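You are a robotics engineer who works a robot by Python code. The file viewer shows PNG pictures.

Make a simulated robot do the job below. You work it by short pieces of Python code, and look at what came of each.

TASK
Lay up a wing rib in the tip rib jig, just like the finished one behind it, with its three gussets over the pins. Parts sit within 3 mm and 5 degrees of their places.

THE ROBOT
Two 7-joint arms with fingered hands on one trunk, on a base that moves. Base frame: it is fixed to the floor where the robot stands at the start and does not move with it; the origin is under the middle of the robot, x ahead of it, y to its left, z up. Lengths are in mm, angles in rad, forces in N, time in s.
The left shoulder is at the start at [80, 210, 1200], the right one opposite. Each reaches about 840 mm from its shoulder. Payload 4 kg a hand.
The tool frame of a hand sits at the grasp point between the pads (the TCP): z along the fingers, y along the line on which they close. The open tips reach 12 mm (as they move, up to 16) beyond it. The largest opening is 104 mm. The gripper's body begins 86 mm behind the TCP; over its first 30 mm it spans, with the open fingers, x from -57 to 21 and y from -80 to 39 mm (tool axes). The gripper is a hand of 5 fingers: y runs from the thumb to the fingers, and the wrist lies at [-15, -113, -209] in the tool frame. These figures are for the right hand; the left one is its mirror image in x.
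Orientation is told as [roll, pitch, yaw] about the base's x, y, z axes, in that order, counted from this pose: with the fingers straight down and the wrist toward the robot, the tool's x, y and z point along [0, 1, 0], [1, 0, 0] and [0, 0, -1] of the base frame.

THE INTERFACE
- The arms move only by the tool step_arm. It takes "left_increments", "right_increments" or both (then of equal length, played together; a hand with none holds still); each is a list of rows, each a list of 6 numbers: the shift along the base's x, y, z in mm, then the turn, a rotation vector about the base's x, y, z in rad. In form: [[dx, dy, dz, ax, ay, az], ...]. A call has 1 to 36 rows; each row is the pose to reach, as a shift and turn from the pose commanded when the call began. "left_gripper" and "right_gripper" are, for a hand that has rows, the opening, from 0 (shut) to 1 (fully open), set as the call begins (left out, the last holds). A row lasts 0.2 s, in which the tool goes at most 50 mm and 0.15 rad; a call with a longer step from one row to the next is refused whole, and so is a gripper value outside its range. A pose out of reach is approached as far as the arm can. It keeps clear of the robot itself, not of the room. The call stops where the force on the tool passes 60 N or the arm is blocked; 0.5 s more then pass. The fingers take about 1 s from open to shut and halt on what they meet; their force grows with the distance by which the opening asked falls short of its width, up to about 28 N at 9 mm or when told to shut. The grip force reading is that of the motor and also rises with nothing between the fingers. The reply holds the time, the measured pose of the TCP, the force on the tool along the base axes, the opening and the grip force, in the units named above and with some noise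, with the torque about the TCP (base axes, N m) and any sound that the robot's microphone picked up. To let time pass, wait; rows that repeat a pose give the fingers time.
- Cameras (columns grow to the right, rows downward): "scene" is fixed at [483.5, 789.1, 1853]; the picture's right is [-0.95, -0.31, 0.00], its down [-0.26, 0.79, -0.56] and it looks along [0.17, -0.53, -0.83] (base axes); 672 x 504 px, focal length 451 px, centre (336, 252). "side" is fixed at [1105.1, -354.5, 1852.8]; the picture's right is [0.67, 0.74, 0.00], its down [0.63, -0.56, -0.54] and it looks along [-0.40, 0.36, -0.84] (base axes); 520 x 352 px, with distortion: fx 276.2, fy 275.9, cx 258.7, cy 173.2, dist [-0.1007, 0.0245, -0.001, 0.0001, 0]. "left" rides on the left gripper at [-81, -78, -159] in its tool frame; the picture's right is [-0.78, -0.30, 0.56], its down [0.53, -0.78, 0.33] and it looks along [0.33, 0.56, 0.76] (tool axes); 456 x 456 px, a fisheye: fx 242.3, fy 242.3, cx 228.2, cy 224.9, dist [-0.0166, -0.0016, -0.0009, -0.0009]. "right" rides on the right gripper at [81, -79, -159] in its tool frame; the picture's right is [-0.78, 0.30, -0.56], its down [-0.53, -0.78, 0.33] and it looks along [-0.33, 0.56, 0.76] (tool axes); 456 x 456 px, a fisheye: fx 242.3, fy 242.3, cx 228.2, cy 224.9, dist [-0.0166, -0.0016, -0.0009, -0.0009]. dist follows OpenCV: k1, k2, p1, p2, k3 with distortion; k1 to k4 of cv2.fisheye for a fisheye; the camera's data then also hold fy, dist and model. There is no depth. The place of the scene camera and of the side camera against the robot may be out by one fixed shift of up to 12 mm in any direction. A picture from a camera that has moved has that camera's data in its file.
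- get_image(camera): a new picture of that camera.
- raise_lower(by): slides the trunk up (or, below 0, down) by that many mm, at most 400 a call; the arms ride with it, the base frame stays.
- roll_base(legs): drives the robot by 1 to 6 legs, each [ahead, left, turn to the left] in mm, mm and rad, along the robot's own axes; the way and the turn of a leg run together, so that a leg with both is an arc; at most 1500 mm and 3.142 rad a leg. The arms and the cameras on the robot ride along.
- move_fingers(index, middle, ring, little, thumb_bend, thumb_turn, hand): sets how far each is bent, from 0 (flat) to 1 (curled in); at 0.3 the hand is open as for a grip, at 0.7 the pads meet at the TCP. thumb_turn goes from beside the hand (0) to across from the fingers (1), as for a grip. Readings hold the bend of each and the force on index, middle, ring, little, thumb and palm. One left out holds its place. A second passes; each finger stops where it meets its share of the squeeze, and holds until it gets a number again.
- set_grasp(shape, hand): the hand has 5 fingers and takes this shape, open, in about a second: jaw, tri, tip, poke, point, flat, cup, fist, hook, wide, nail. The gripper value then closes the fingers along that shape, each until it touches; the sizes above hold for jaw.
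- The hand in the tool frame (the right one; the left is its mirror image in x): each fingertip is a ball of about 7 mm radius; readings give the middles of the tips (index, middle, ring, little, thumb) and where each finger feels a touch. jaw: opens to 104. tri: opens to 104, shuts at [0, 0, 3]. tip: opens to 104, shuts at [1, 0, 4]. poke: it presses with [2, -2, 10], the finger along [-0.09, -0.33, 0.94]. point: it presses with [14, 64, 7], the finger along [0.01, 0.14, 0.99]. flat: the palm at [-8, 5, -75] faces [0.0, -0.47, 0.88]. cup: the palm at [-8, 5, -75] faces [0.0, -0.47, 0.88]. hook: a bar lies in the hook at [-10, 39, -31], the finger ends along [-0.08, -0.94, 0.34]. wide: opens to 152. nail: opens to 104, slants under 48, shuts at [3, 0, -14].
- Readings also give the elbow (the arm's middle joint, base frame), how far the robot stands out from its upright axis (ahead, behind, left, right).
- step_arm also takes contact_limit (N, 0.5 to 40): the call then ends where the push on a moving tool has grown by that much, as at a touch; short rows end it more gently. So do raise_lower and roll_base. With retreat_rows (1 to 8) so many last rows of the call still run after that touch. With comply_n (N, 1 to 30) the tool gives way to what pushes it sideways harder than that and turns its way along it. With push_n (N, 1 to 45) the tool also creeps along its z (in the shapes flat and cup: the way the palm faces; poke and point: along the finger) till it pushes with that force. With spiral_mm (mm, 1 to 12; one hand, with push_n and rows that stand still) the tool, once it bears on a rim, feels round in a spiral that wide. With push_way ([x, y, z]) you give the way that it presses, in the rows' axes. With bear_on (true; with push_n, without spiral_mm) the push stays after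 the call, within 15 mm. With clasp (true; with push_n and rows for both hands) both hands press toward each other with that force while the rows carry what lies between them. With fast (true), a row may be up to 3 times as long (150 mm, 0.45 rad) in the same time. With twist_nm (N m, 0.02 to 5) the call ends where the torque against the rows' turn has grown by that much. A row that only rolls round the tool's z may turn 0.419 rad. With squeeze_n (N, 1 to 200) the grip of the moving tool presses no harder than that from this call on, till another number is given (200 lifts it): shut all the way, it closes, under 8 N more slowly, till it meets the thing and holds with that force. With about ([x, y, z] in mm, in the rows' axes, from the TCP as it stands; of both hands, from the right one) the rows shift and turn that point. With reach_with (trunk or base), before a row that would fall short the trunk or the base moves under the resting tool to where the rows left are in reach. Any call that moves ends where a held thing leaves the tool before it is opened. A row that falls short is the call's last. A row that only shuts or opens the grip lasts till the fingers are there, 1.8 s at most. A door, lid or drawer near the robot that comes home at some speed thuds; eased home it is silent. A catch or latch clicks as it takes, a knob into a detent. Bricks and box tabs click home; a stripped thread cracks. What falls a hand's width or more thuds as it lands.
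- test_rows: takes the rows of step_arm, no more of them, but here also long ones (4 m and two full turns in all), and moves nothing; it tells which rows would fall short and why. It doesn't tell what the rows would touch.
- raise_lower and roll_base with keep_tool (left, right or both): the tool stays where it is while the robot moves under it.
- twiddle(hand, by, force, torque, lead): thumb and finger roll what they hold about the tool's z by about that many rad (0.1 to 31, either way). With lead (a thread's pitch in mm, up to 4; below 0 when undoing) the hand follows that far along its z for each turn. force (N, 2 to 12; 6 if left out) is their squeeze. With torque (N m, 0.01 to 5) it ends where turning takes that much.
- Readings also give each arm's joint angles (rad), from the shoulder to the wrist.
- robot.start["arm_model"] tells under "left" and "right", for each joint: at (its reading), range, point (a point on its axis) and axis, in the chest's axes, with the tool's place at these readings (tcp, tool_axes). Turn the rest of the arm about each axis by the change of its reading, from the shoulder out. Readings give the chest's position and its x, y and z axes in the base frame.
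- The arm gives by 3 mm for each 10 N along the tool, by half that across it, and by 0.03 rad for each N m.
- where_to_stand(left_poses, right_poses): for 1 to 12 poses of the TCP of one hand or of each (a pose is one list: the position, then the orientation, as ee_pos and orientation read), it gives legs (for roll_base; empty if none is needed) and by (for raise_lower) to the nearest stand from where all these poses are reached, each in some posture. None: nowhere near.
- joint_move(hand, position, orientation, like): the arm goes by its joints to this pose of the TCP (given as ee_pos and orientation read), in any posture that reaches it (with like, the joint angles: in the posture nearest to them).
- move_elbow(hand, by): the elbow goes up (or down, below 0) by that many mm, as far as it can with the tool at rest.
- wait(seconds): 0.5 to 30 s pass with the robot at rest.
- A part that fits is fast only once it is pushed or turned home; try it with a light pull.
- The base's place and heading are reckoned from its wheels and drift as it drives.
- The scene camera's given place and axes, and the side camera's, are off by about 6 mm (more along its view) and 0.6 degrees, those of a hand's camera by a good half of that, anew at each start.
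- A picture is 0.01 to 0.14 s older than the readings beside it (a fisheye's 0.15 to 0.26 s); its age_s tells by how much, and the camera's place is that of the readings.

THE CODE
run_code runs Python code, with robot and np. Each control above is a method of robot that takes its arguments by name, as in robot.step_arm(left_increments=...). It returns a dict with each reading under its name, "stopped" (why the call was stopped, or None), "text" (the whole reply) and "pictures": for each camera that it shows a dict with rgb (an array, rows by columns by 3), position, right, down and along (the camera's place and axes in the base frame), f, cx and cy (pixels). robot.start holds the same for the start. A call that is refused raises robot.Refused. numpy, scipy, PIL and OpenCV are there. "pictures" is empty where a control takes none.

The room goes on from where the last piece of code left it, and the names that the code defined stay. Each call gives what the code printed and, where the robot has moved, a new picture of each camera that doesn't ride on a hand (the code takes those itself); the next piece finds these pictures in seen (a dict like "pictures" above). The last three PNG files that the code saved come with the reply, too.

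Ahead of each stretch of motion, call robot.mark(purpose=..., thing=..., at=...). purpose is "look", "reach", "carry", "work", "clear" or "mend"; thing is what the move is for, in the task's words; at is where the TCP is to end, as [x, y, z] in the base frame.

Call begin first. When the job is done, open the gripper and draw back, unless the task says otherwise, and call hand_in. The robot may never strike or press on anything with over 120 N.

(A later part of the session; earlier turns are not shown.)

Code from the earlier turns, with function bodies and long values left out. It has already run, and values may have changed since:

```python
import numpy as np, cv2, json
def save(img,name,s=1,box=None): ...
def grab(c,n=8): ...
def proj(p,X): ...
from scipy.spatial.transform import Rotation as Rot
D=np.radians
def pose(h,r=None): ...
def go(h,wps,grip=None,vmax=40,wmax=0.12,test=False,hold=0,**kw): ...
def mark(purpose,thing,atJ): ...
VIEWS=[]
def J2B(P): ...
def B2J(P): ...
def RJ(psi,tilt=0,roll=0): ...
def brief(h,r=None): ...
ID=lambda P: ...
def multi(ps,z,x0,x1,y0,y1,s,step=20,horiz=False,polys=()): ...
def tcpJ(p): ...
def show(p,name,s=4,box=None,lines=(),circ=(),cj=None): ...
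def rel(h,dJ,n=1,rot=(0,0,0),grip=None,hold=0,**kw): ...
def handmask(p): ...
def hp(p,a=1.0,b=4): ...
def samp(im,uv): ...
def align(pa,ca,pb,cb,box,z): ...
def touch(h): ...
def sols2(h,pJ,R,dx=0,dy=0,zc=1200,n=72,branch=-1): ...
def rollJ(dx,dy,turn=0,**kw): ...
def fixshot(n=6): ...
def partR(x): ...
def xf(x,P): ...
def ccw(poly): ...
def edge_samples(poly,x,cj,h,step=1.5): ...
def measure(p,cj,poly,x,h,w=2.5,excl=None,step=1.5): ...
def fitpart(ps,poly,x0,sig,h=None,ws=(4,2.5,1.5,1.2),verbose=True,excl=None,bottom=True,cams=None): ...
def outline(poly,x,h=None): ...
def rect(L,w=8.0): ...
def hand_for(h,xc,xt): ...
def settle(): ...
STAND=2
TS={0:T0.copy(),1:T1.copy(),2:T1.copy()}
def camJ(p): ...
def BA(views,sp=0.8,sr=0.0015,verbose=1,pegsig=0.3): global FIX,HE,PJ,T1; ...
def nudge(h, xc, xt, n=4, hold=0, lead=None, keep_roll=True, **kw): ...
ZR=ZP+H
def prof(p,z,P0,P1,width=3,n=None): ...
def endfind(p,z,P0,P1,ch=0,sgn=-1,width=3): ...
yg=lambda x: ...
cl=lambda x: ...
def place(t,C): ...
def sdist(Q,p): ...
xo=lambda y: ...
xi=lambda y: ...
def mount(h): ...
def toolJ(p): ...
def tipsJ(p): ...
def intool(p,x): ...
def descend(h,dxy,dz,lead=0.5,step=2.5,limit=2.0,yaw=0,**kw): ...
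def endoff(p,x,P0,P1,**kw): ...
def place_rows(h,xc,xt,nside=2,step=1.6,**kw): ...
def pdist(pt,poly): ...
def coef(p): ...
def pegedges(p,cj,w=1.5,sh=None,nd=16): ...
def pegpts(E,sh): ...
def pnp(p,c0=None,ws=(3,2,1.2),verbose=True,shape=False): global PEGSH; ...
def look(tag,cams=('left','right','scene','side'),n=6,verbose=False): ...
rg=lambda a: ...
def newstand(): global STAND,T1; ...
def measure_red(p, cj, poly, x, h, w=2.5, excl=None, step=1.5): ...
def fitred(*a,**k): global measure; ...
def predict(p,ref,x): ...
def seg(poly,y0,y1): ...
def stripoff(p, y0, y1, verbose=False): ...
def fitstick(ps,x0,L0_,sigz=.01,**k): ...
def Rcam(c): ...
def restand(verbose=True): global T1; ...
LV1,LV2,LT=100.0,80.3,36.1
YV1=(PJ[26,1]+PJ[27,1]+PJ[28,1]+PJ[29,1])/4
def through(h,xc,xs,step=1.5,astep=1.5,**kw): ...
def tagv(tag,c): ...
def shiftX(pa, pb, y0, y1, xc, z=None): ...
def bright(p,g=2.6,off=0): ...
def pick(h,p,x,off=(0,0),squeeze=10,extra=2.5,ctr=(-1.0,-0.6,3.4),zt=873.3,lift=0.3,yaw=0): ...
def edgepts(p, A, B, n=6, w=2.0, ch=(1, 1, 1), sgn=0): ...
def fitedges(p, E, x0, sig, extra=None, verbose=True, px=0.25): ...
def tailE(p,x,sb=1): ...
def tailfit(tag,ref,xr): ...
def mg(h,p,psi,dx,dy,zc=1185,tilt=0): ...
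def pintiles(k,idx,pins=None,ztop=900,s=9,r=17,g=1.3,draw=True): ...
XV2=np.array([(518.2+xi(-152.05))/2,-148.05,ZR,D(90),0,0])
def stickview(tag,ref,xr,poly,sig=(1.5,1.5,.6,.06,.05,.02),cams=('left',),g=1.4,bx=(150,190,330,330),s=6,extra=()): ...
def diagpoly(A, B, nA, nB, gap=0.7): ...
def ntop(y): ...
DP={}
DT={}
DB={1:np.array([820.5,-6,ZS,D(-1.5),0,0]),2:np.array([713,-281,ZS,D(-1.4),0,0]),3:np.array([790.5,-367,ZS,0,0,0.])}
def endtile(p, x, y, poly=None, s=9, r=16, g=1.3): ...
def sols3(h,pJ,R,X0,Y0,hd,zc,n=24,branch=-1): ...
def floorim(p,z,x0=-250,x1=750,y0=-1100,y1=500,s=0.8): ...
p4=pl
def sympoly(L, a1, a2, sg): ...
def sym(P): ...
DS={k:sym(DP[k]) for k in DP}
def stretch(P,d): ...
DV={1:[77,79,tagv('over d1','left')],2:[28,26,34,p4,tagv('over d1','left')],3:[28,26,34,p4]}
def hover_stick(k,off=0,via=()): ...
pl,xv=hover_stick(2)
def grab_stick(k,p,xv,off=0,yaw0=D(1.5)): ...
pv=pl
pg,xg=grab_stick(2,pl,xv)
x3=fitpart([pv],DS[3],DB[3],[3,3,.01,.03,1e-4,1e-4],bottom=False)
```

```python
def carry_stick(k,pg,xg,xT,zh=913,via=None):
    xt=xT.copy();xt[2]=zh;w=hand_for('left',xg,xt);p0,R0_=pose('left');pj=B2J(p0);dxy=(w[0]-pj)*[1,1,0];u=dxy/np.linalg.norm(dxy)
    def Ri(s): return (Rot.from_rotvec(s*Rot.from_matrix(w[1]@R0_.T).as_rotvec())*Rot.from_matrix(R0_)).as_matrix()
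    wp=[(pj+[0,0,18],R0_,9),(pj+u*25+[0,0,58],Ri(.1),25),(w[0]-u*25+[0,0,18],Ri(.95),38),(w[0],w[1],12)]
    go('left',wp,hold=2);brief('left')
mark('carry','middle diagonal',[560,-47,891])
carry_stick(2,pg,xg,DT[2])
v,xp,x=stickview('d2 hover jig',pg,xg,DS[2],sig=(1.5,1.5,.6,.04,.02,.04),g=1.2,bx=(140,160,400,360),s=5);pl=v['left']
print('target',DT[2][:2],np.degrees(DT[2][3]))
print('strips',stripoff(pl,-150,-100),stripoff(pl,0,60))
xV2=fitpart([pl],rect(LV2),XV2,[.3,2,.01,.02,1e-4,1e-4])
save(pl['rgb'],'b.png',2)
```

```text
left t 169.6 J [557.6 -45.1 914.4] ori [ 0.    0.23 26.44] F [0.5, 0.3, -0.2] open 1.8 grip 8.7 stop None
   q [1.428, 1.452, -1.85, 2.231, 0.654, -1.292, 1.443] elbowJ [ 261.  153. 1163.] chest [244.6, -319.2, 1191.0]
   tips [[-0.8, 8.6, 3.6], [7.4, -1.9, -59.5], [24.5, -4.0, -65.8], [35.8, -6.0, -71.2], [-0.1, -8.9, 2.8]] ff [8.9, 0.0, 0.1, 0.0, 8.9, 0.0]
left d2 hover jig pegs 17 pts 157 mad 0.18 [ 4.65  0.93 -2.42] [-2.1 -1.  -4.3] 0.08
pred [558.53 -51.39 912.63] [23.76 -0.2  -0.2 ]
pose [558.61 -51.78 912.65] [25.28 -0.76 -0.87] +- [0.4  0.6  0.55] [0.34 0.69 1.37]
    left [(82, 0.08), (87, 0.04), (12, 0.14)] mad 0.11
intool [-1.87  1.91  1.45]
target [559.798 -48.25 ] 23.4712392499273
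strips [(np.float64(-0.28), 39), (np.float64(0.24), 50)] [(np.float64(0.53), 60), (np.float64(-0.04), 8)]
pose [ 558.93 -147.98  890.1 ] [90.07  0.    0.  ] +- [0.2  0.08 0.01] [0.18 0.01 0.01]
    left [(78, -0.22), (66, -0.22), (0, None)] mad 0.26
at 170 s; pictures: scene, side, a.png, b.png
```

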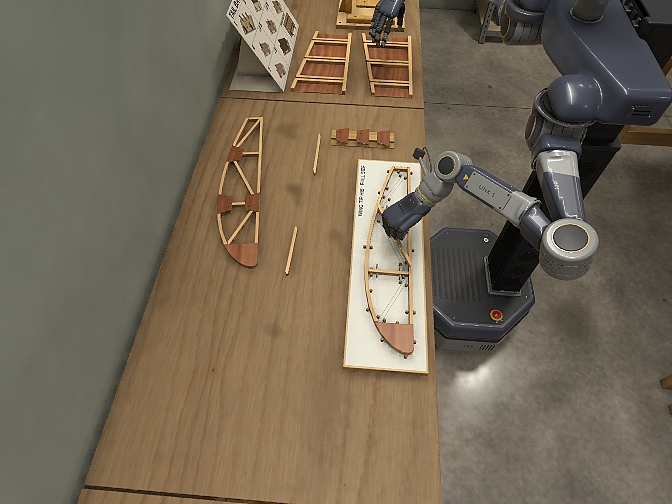

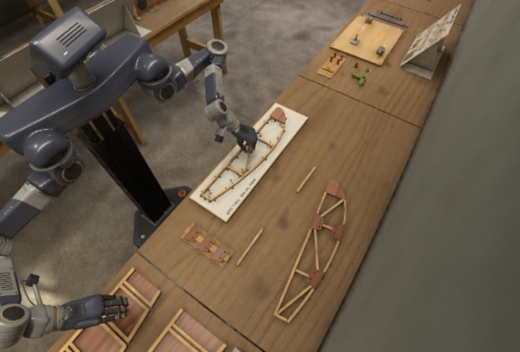

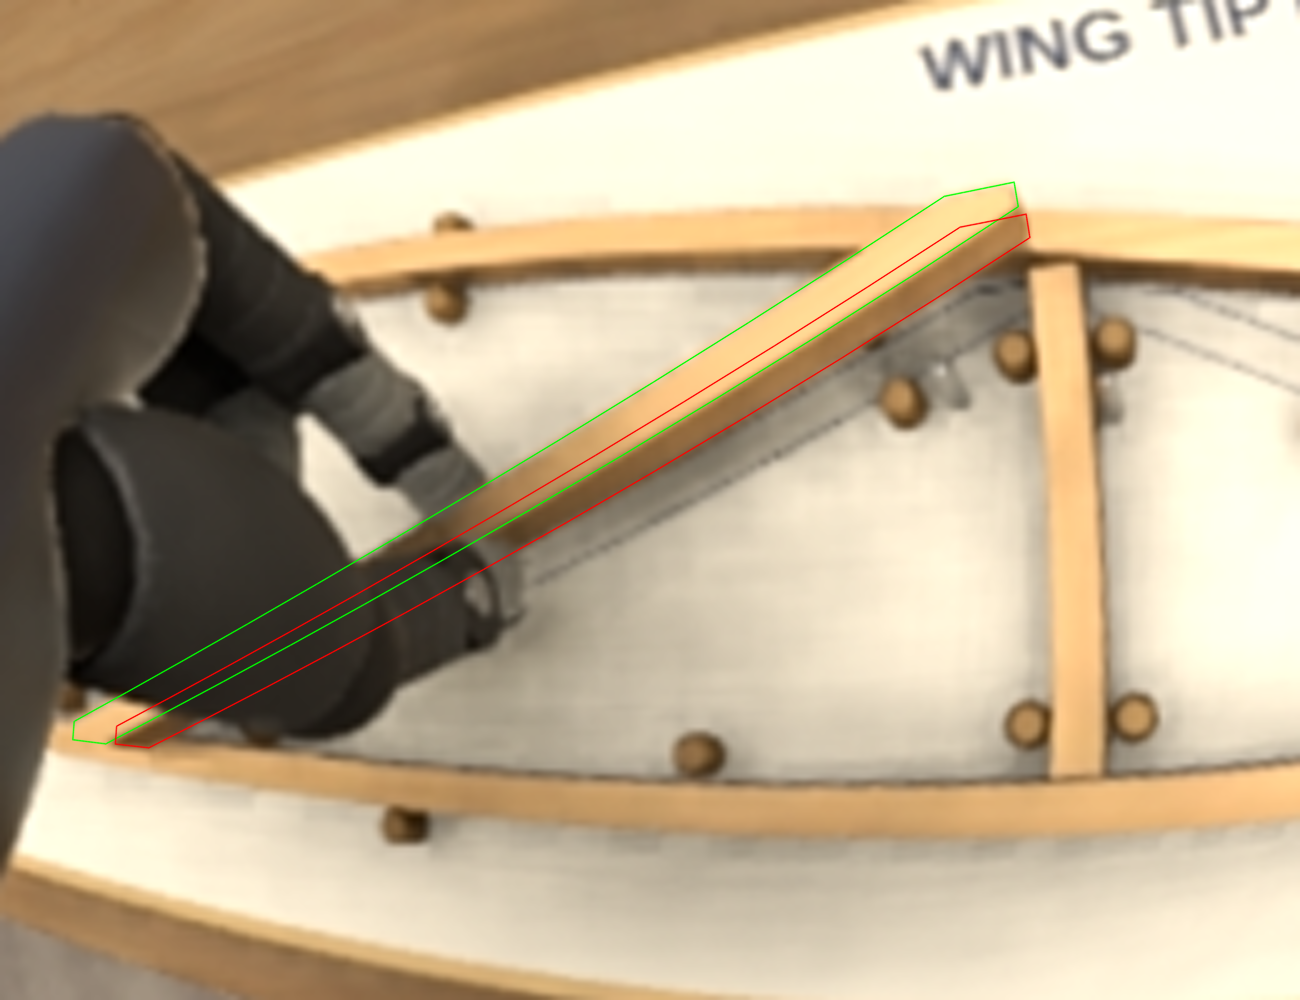

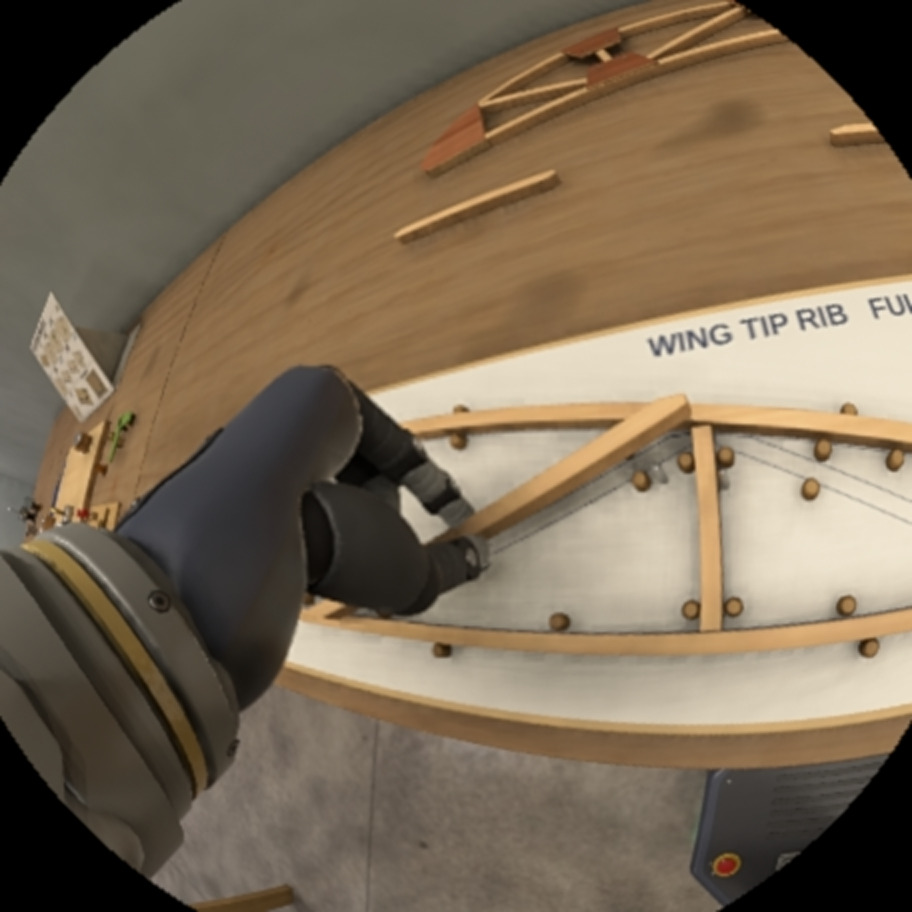

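```python
def refresh(n=3,verbose=True):
    for it in range(n):
        restand(verbose=verbose and it==n-1)
        for p in VIEWS:
            if p.get('stand')==STAND and p['cam']=='left': p['J']=pnp(p,p['J'],ws=(1.5,1.2),verbose=verbose and it==n-1)
refresh()
xg=fitpart([bright(pg,1.3)],DS[2],xg,[3,3,.01,.1,1e-4,.03]);print(intool(pg,xg)[0],toolJ(pg)[0])
xp=predict(pl,pg,xg);print(xp[:3],np.degrees(xp[3:]))
x=fitpart([bright(pl,1.2)],DS[2],xp,[1.5,1.5,.8,.04,.03,.04]);print(intool(pl,x)[0])
print(xf(x,[[0,103,0],[0,-103,0]]))
print('strips',stripoff(pl,-150,-100),stripoff(pl,0,60))
xV2=fitpart([pl],rect(LV2),XV2,[.3,2,.01,.02,1e-4,1e-4])
vs=grab('scene',8)
xs_=fitpart([bright(pl,1.2),vs],DS[2],xp,[1.5,1.5,.8,.04,.03,.04])
uv=proj(camJ(vs),x[:3])[0].astype(int);save(show(vs,None,8,box=(uv[0]-50,uv[1]-50,uv[0]+50,uv[1]+55),lines=outline(DS[2],x)),'b.png')
```

```text
stand 4 5 [ -2.453 -14.09   -0.77    0.258] rms 1.46
left stand4 pegs 20 pts 196 mad 0.13 [-2.12  1.98  0.76] [ 0.9 -1.3  2.7] 0.02
left stand4 pegs 20 pts 195 mad 0.13 [-2.12  1.96  0.75] [ 0.9 -1.3  2.8] 0.03
left d2 hover pegs 15 pts 136 mad 0.1 [ 0.26 -0.85 -0.77] [-0.4 -2.4 -0.2] -0.02
left d2 gripped pegs 12 pts 96 mad 0.14 [ 1.11 -1.45 -0.3 ] [ 0.1 -0.3  0. ] 0.02
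left d2 hover jig pegs 17 pts 156 mad 0.17 [ 3.07  0.65 -1.55] [-1.  -1.2 -3. ] 0.07
pose [ 714.67 -282.22  872.  ] [-4.69 -0.    1.68] +- [0.09 0.38 0.01] [0.07 0.01 0.92]
    left [(97, 0.16), (91, 0.06), (70, 0.5)] mad 0.17
[-1.524  2.01   1.455] [ 712.717 -280.636  873.466]
[558.527 -51.478 912.662] [23.744 -0.172  1.435]
pose [558.53 -51.82 912.78] [25.16 -0.98 -0.17] +- [0.47 0.62 0.71] [0.41 0.84 1.36]
    left [(82, 0.12), (86, 0.06), (12, 0.06)] mad 0.11
[-1.828  1.856  1.338]
[[ 514.735   41.392  911.019]
 [ 602.317 -145.03   914.54 ]]
strips [(np.float64(0.73), 23), (np.float64(0.24), 50)] [(np.float64(0.56), 60), (np.float64(-0.04), 8)]
pose [ 558.94 -148.03  890.1 ] [90.09  0.    0.  ] +- [0.2  0.08 0.01] [0.18 0.01 0.01]
    left [(79, -0.22), (66, -0.23), (0, None)] mad 0.27
pose [558.44 -51.89 912.98] [25.23 -0.85 -0.12] +- [0.33 0.54 0.44] [0.17 0.35 1.35]
    left [(83, 0.11), (88, 0.05), (11, 0.0)] mad 0.11
    scene [(16, 0.08), (20, -0.03), (1, -0.64)] mad 0.09
at 170 s; pictures: b.png
```

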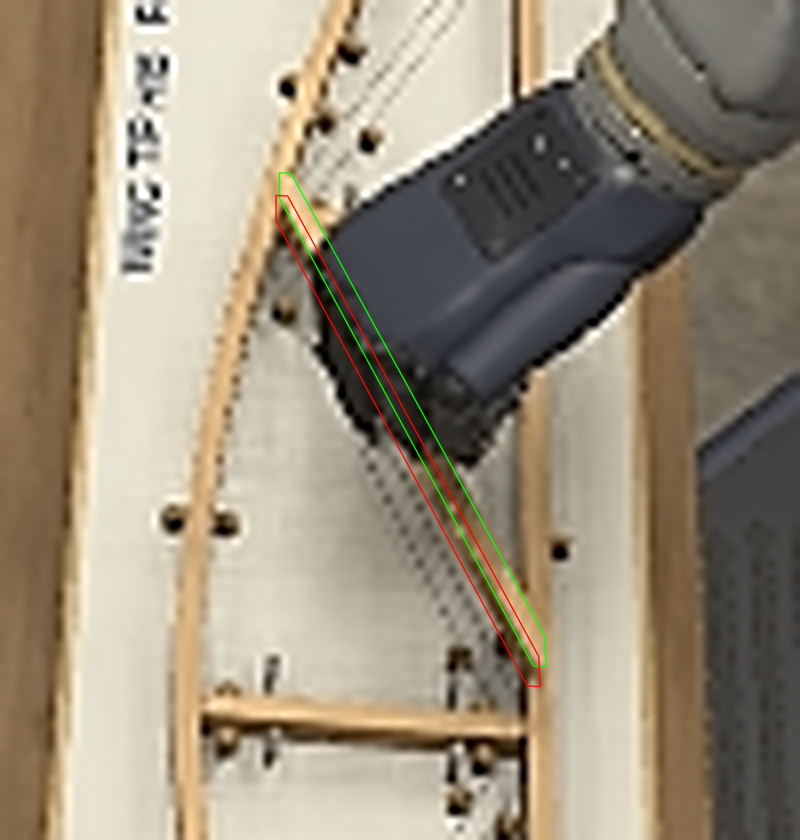

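```python
def stick2(tag,ref,xr,poly,sig=(1.5,1.5,.7,.04,.02,.03),g=1.2,bx=(140,160,400,360),s=5,scene=True):
    v=look(tag,cams=('left','scene'),n=14,verbose=True);p=v['left'];vs=v['scene'];xp=predict(p,ref,xr);print('pred',xp[:3].round(2),np.degrees(xp[3:]).round(2))
    x=fitpart([bright(p,g)]+([vs] if scene else []),poly,xp,sig);print('intool',intool(p,x)[0].round(2))
    L=poly[:,1].max();print('ends',xf(x,[[0,L,0],[0,-L,0]]).round(2).tolist())
    save(show(bright(p,g),None,s,box=bx,lines=outline(poly,x)),'a.png')
    uv=proj(camJ(vs),x[:3])[0].astype(int);b=(uv[0]-40,uv[1]-48,uv[0]+40,uv[1]+48)
    save(np.hstack([show(vs,None,8,box=b),show(vs,None,8,box=b,lines=outline(poly,x))]),'b.png');return p,x
def inT(x,xT): return ((x[:3]-xT[:3])@partR(xT)).round(2),np.degrees(x[3:]-xT[3:]).round(2)
DT[2][:2]=[559.65,-48.3]
ph=pl;xh=xs_.copy();xt=DT[2].copy();xt[2]=903.8
r=nudge('left',xh,xt,n=4,hold=2,lead=0.75);brief('left')
pl,x=stick2('d2 low',ph,xh,DS[2]);print(inT(x,DT[2]))
```

```text
left t 170.9 J [558.2 -43.8 904.1] ori [ 0.57  0.   24.6 ] F [-0.1, 0.1, -0.4] open 1.8 grip 9.0 stop None
   q [1.44, 1.44, -1.885, 2.21, 0.627, -1.244, 1.407] elbowJ [ 257.  149. 1160.] chest [244.6, -319.2, 1191.0]
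   tips [[-0.8, 8.6, 3.6], [7.4, -1.9, -59.5], [24.5, -4.0, -65.8], [35.8, -6.0, -71.2], [-0.1, -8.9, 2.8]] ff [8.9, 0.0, 0.1, 0.0, 8.9, 0.0]
left d2 low pegs 19 pts 160 mad 0.2 [ 1.33 -1.   -1.66] [-0.3 -1.  -0.8] 0.08
pred [560.14 -47.89 904.03] [23.3  -0.3  -0.03]
pose [559.74 -47.   904.1 ] [23.25 -0.41 -0.63] +- [0.26 0.34 0.44] [0.18 0.35 1.33]
    left [(90, 0.02), (87, 0.03), (2, 0.2)] mad 0.09
    scene [(11, 0.05), (16, -0.05), (1, 0.76)] mad 0.1
intool [-0.88  1.74  1.07]
ends [[518.87, 48.11, 903.35], [600.61, -142.11, 904.85]]
(array([ 0.6 ,  1.16, 14.  ]), array([-0.22, -0.41, -0.63]))
at 171 s; pictures: scene, side, a.png, b.png
```

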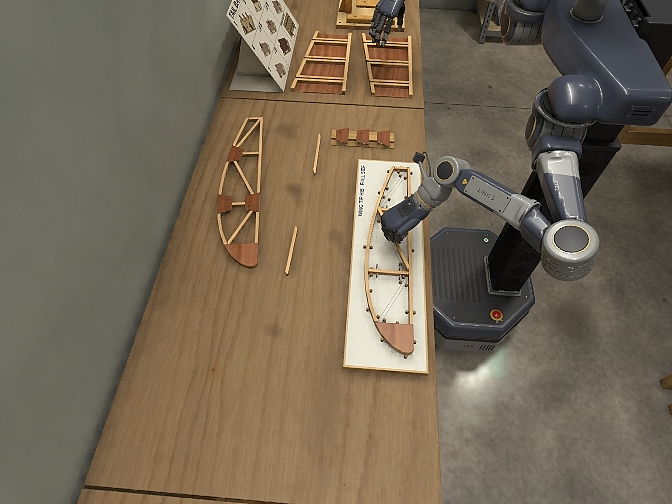

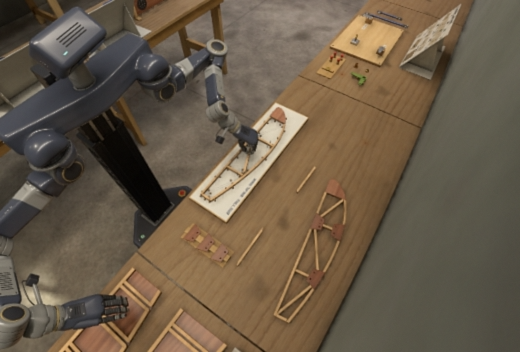

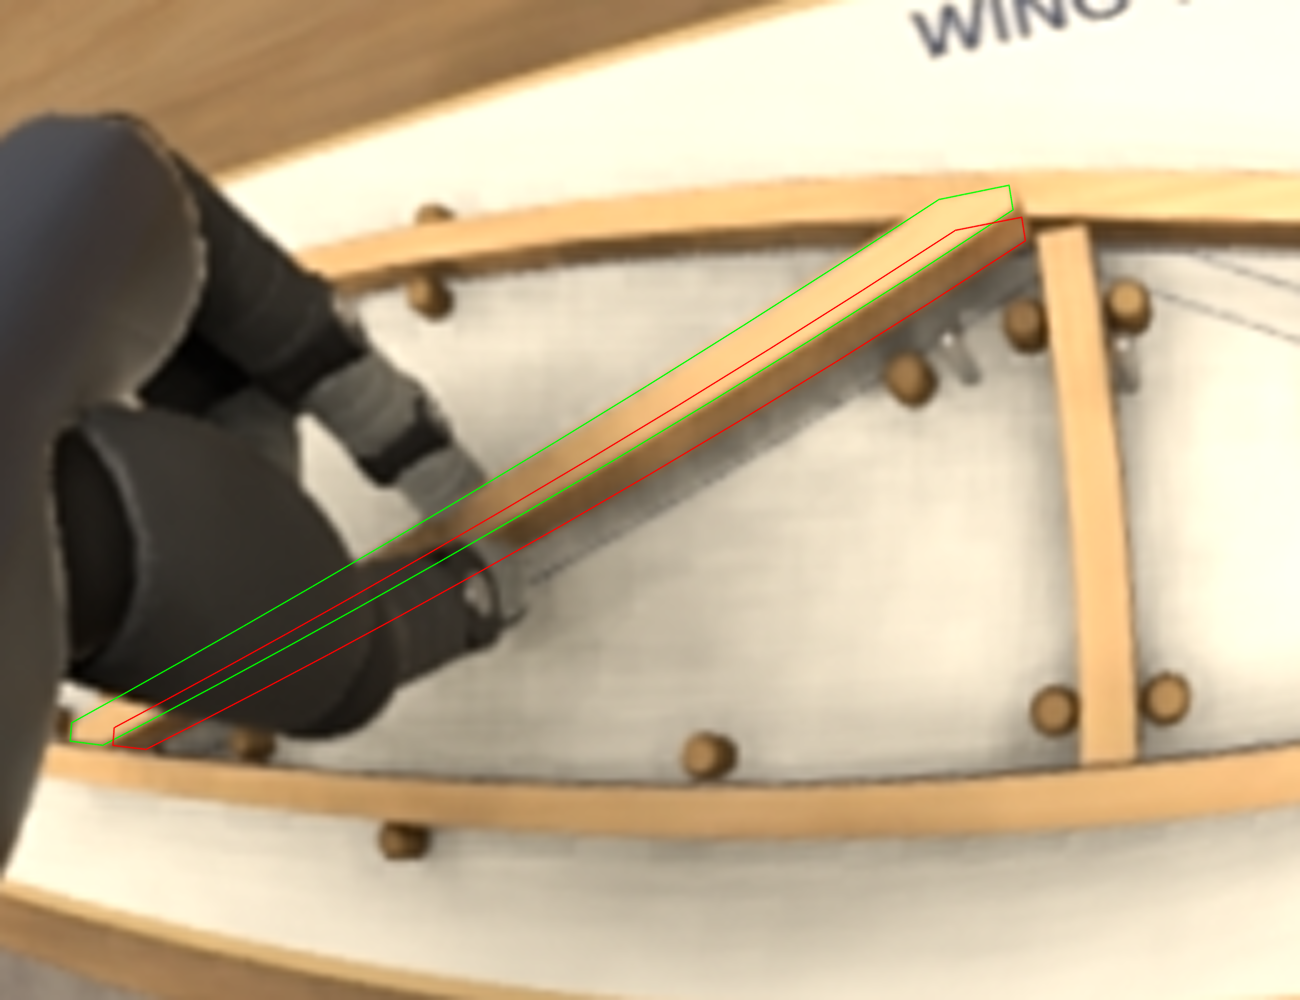

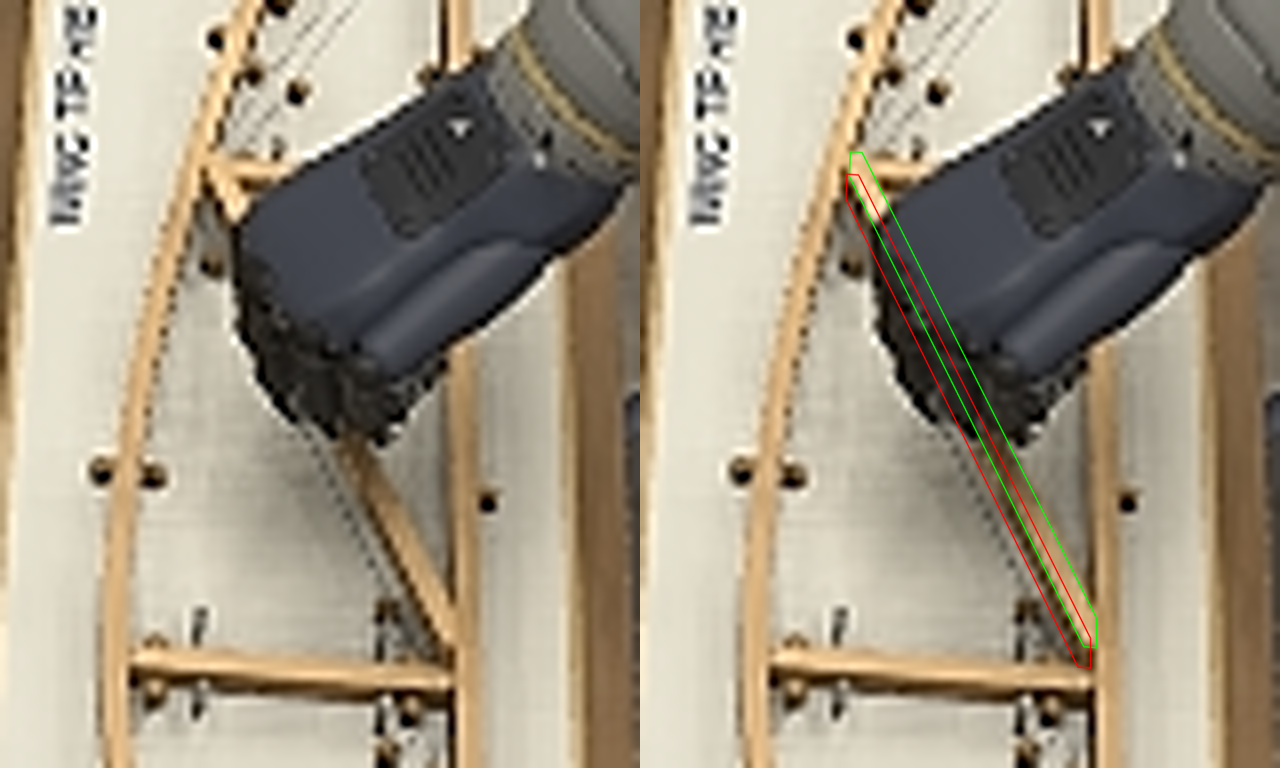

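```python
XV1=np.array([569,YV1,ZR,D(90),0,0])
for ps in ([VIEWS[77],VIEWS[79]],[p4],[VIEWS[62]]):
    fitpart(ps,rect(LV1),XV1,[.3,2,.01,.02,1e-4,1e-4],bottom=False)
xp=predict(pl,ph,xh)
xa=x.copy();xa[:3]=xf(x,[[0,-1,0]])[0]
save(np.hstack([endtile(pl,x,-98,DS[2],s=16,r=14,g=1.1),endtile(pl,xa,-98,DS[2],s=16,r=14,g=1.1),endtile(ph,xh,-98,DS[2],s=16,r=14,g=1.1),endtile(pg,xg,-98,DS[2],s=16,r=14,g=1.1)]),'a.png')
save(np.hstack([endtile(pl,x,98,DS[2],s=16,r=14,g=1.1),endtile(pl,xa,98,DS[2],s=16,r=14,g=1.1),endtile(ph,xh,98,DS[2],s=16,r=14,g=1.1),endtile(pg,xg,98,DS[2],s=16,r=14,g=1.1)]),'b.png')
for p_,x_ in ((pg,xg),(ph,xh),(pl,x)):
    print(proj(camJ(p_),xf(x_,np.c_[DS[2][[4,5,0]],np.zeros(3)])).round(2).tolist())
ims=[show(p_,None,20,box=(325,185,355,215)) for p_ in (pg,ph,pl)];save(np.hstack(ims),'c.png')
```

```text
pose [568.91  52.06 890.1 ] [89.4 -0.   0. ] +- [0.27 0.12 0.01] [0.24 0.01 0.01]
    left [(40, 0.26), (43, 0.07), (0, None)] mad 0.19
    left [(40, 0.13), (43, 0.16), (0, None)] mad 0.19
pose [569.01  50.25 890.1 ] [89.74  0.   -0.  ] +- [0.3  0.53 0.01] [0.8  0.01 0.01]
    left [(31, 0.09), (32, 0.16), (0, None)] mad 0.17
pose [569.03  51.89 890.1 ] [89.29 -0.    0.  ] +- [0.22 0.33 0.01] [0.56 0.01 0.01]
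    left [(22, -0.01), (34, 0.02), (0, None)] mad 0.1
[[344.64, 204.44], [344.01, 199.55], [329.97, 202.03]]
[[343.2, 200.8], [342.39, 195.91], [328.4, 198.8]]
[[342.11, 201.48], [341.32, 196.55], [327.29, 199.41]]
at 171 s; pictures: a.png, b.png, c.png
```

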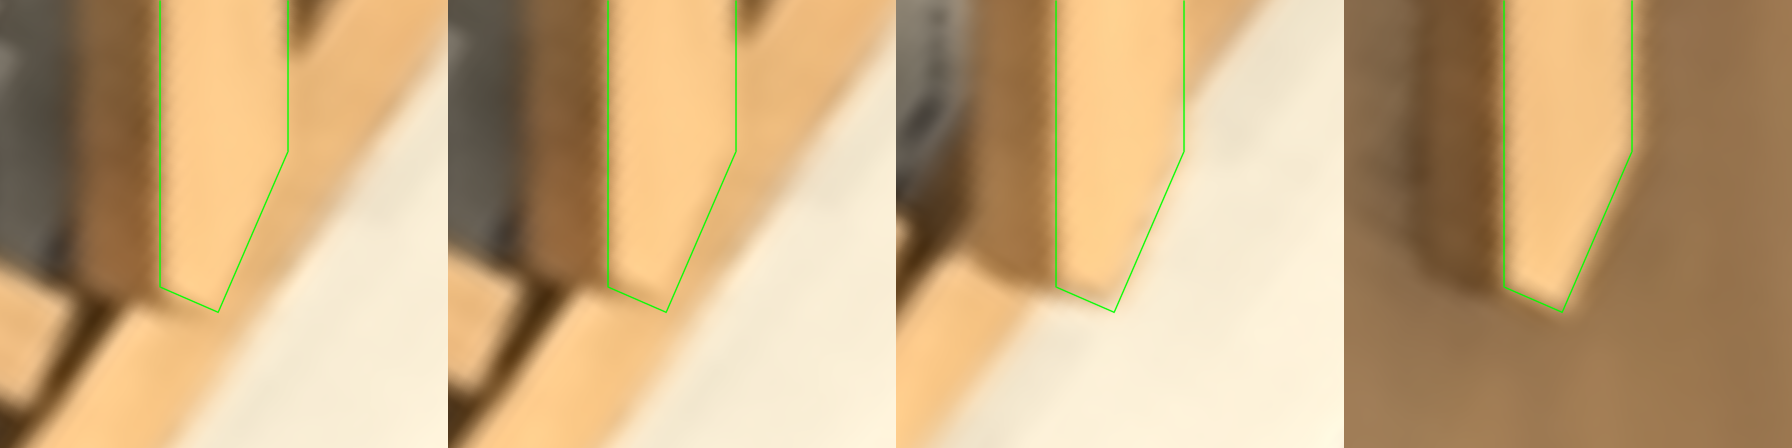

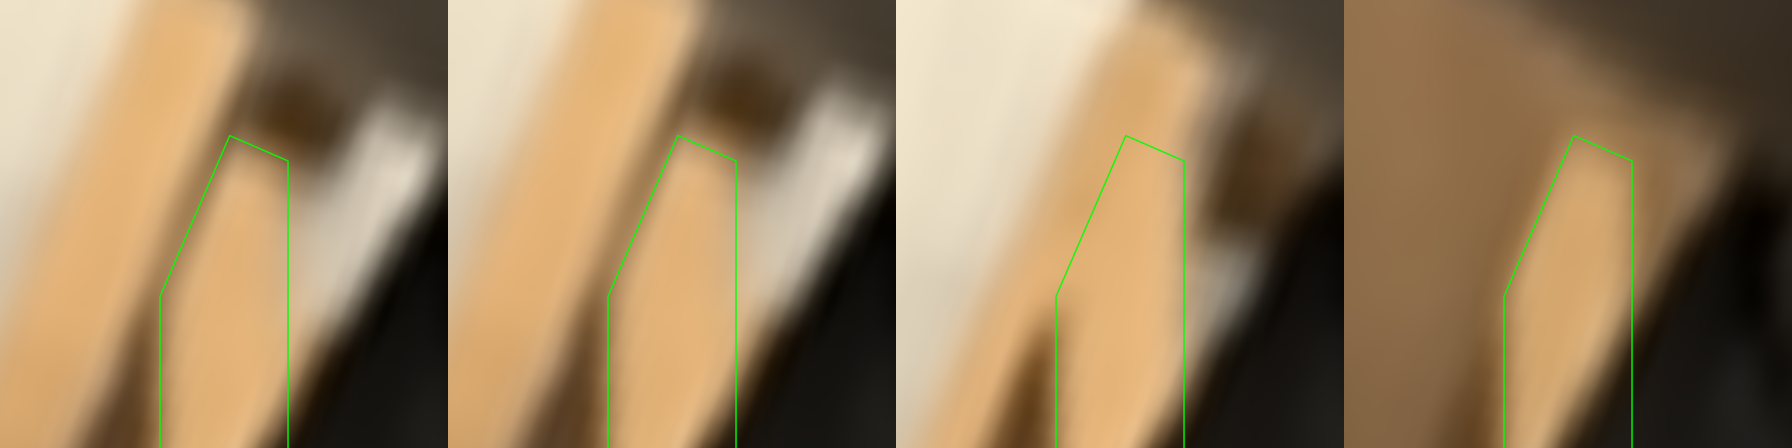

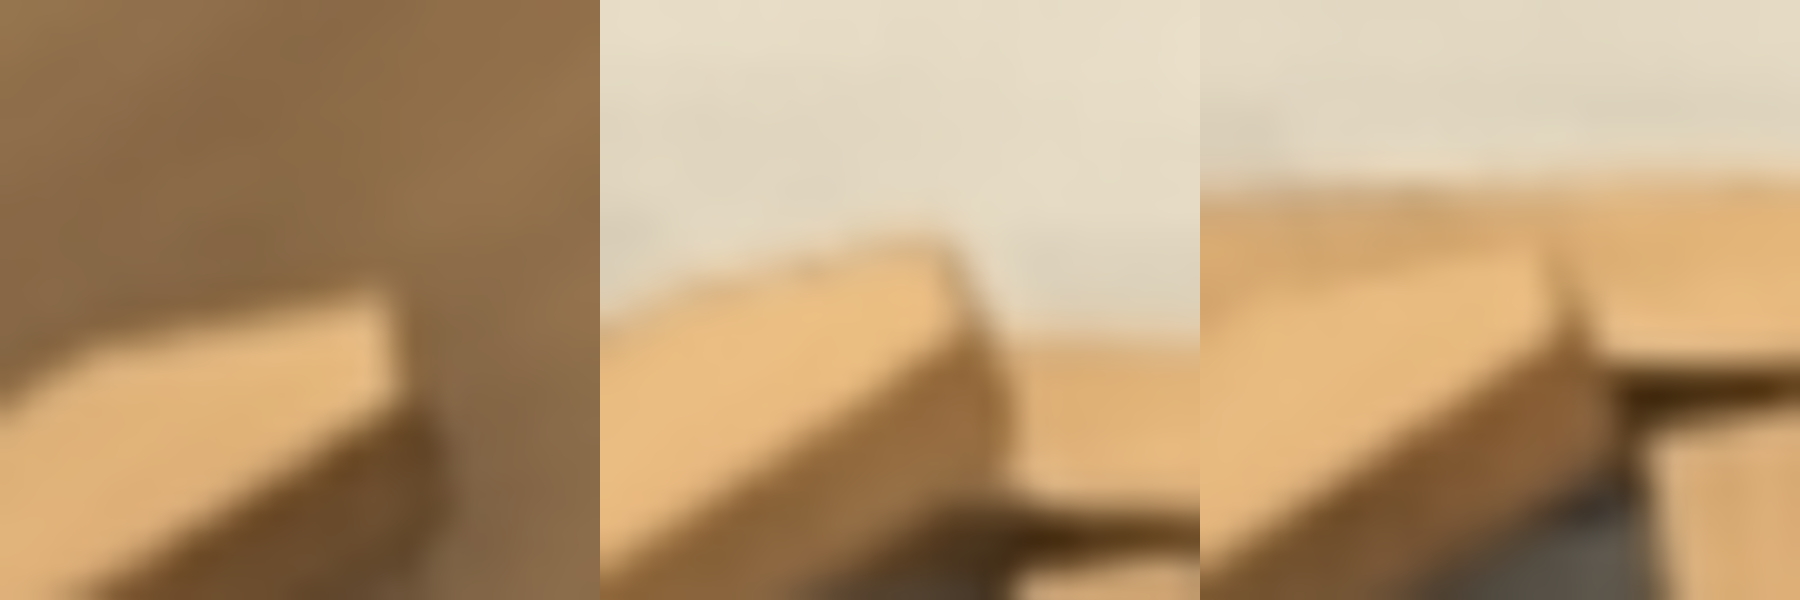

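```python
xh=x.copy();xh[:3]=xf(x,[[0,-0.6,0]])[0];ph=pl
xt=DT[2].copy();xt[:3]=xf(DT[2],[[0.05,0.45,-1.3]])[0];xt[4]=D(-0.2);xt[5]=xh[5]
r=place_rows('left',xh,xt,nside=1,step=1.9,contact_limit=2.0);brief('left')
pl,x=stick2('d2 down',ph,xh,DS[2]);print(inT(x,DT[2]))
```

```text
left t 173.6 J [557.9 -43.8 890.8] ori [ 1.03 -0.06 24.66] F [0.6, 1.4, 1.9] open 1.8 grip 8.9 stop stopped in row 10 (left hand): the force on the tool changed by as much as was asked; the commanded pose now lies on the row's line, as far along as the tool got
   q [1.436, 1.407, -1.93, 2.194, 0.565, -1.243, 1.419] elbowJ [ 261.  150. 1153.] chest [244.4, -319.2, 1191.0]
   tips [[-1.2, 7.9, 4.1], [7.4, -1.9, -59.5], [24.5, -4.0, -65.8], [35.8, -6.0, -71.2], [-0.1, -8.9, 2.8]] ff [10.7, 0.0, 0.0, 0.0, 9.0, 0.1]
left d2 down pegs 16 pts 151 mad 0.22 [ 2.18 -0.04 -1.09] [-2.4 -1.5 -3.3] 0.14
pred [559.47 -47.4  890.38] [23.34  0.1  -0.91]
pose [559.25 -47.77 890.45] [23.43  0.05  0.66] +- [0.29 0.43 0.45] [0.19 0.38 0.82]
    left [(82, 0.06), (92, -0.02), (64, 0.15)] mad 0.15
    scene [(12, 0.02), (15, -0.05), (0, None)] mad 0.13
intool [-1.74  1.37  0.97]
ends [[518.08, 47.21, 890.53], [600.42, -142.75, 890.36]]
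(array([-0.15,  0.65,  0.35]), array([-0.04,  0.05,  0.66]))
at 174 s; pictures: scene, side, a.png, b.png
```

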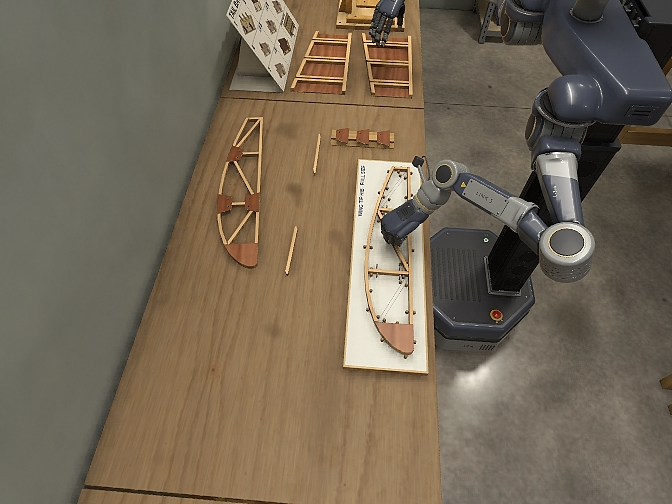

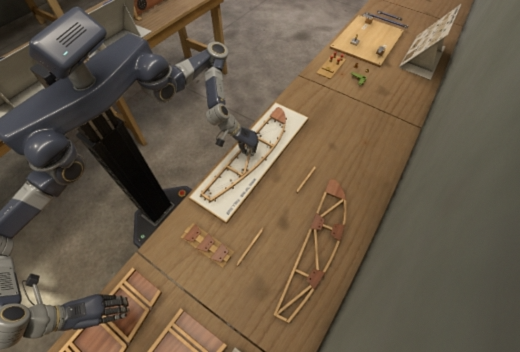

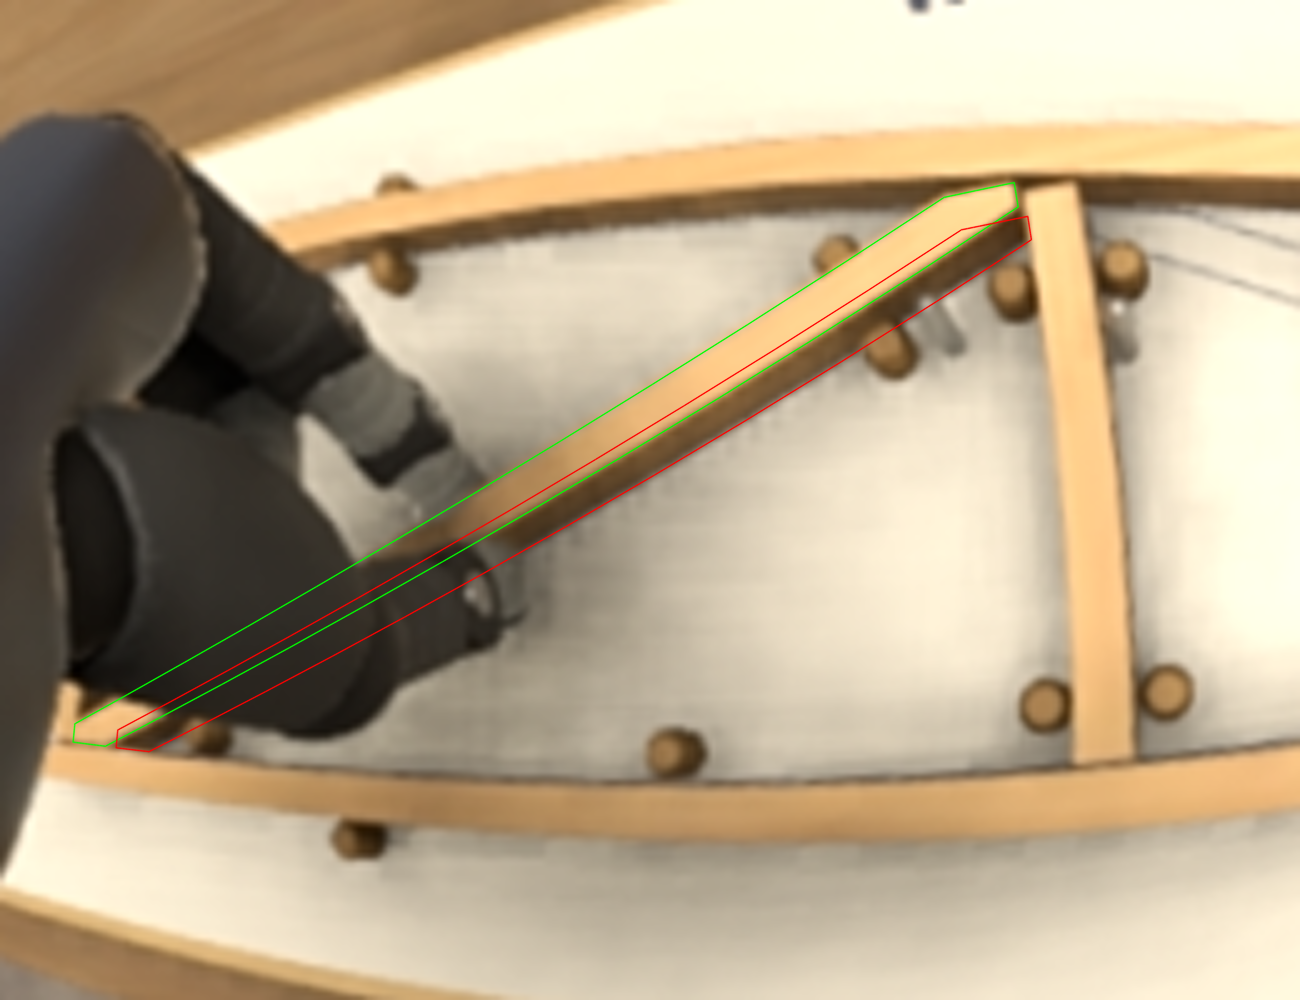

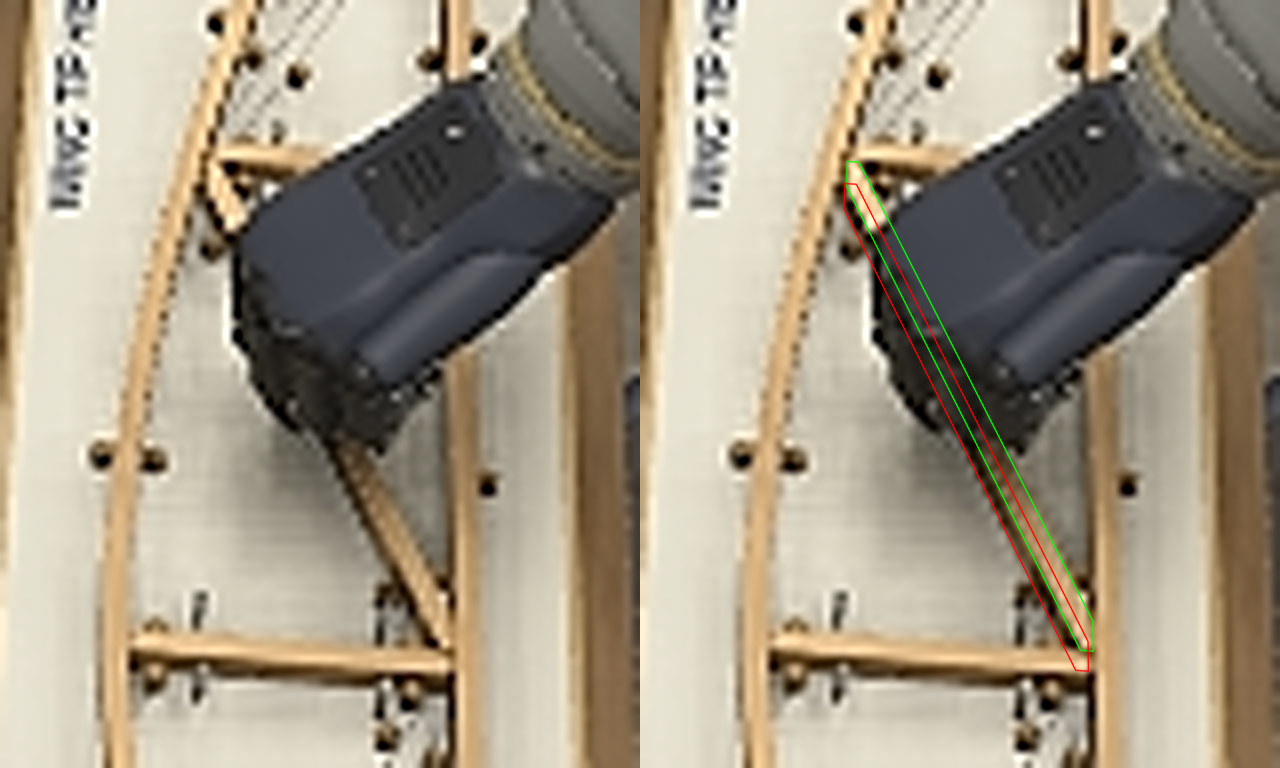

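```python
mark('clear','middle diagonal',[566,-45,945])
r=rel('left',[0,0,0],1,grip=0.18)
p0,R0_=pose('left');pj=B2J(p0)
mark('reach','front diagonal',[821,-5,873])
x=DB[1];R=RJ(np.degrees(x[3]))
wp=[(pj+[0,0,20],R0_,9),(pj+[20,3,50],RJ(22),24),(np.r_[x[:2]+[-22,-2],928],R,40),(np.r_[x[:2],903],R,16)]
r=go('left',wp,grip=0.21,hold=2);brief('left')
v=look('d1 hover',cams=('left','scene'),n=14,verbose=True);pl=v['left'];vs=v['scene']
xv=fitpart([pl],DS[1],x,[4,4,.01,.03,1e-4,1e-4],ws=(6,4,2.5,1.5,1.2))
save(show(pl,None,2,lines=outline(DS[1],xv)),'a.png')
fitpart([vs],DS[2],DT[2],[2,2,.01,.03,1e-4,1e-4])
save(multi([vs],ZR,490,660,-340,300,2.4,step=50,polys=[xf(DT[2],np.c_[DS[2],np.zeros(6)])]),'b.png')
```

```text
left t 178.5 J [821.2  -6.2 904.4] ori [-0.17  0.   -1.99] F [-0.2, 0.2, -0.2] open 21.5 grip 0.0 stop None
   q [0.86, 1.436, -1.641, 1.047, 1.358, -0.806, 0.22] elbowJ [ 418.   90. 1153.] chest [244.7, -320.3, 1188.2]
   tips [[-0.7, 16.7, 4.9], [9.5, -4.1, -47.2], [24.8, -6.9, -55.9], [36.5, -7.2, -62.2], [-0.2, -18.5, 3.2]] ff [0.0, 0.0, 0.0, 0.0, 0.1, 0.0]
few pegs
pose [822.28  -6.16 872.  ] [-2.36 -0.   -0.  ] +- [0.13 0.47 0.01] [0.18 0.01 0.01]
    left [(67, 0.1), (54, 0.1), (46, 0.05)] mad 0.11
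pose [559.8  -48.84 890.1 ] [23.08  0.    0.  ] +- [0.73 1.55 0.01] [0.4  0.01 0.01]
    scene [(37, 0.14), (31, 0.08), (1, -1.26)] mad 0.12
at 179 s; pictures: scene, side, a.png, b.png
```

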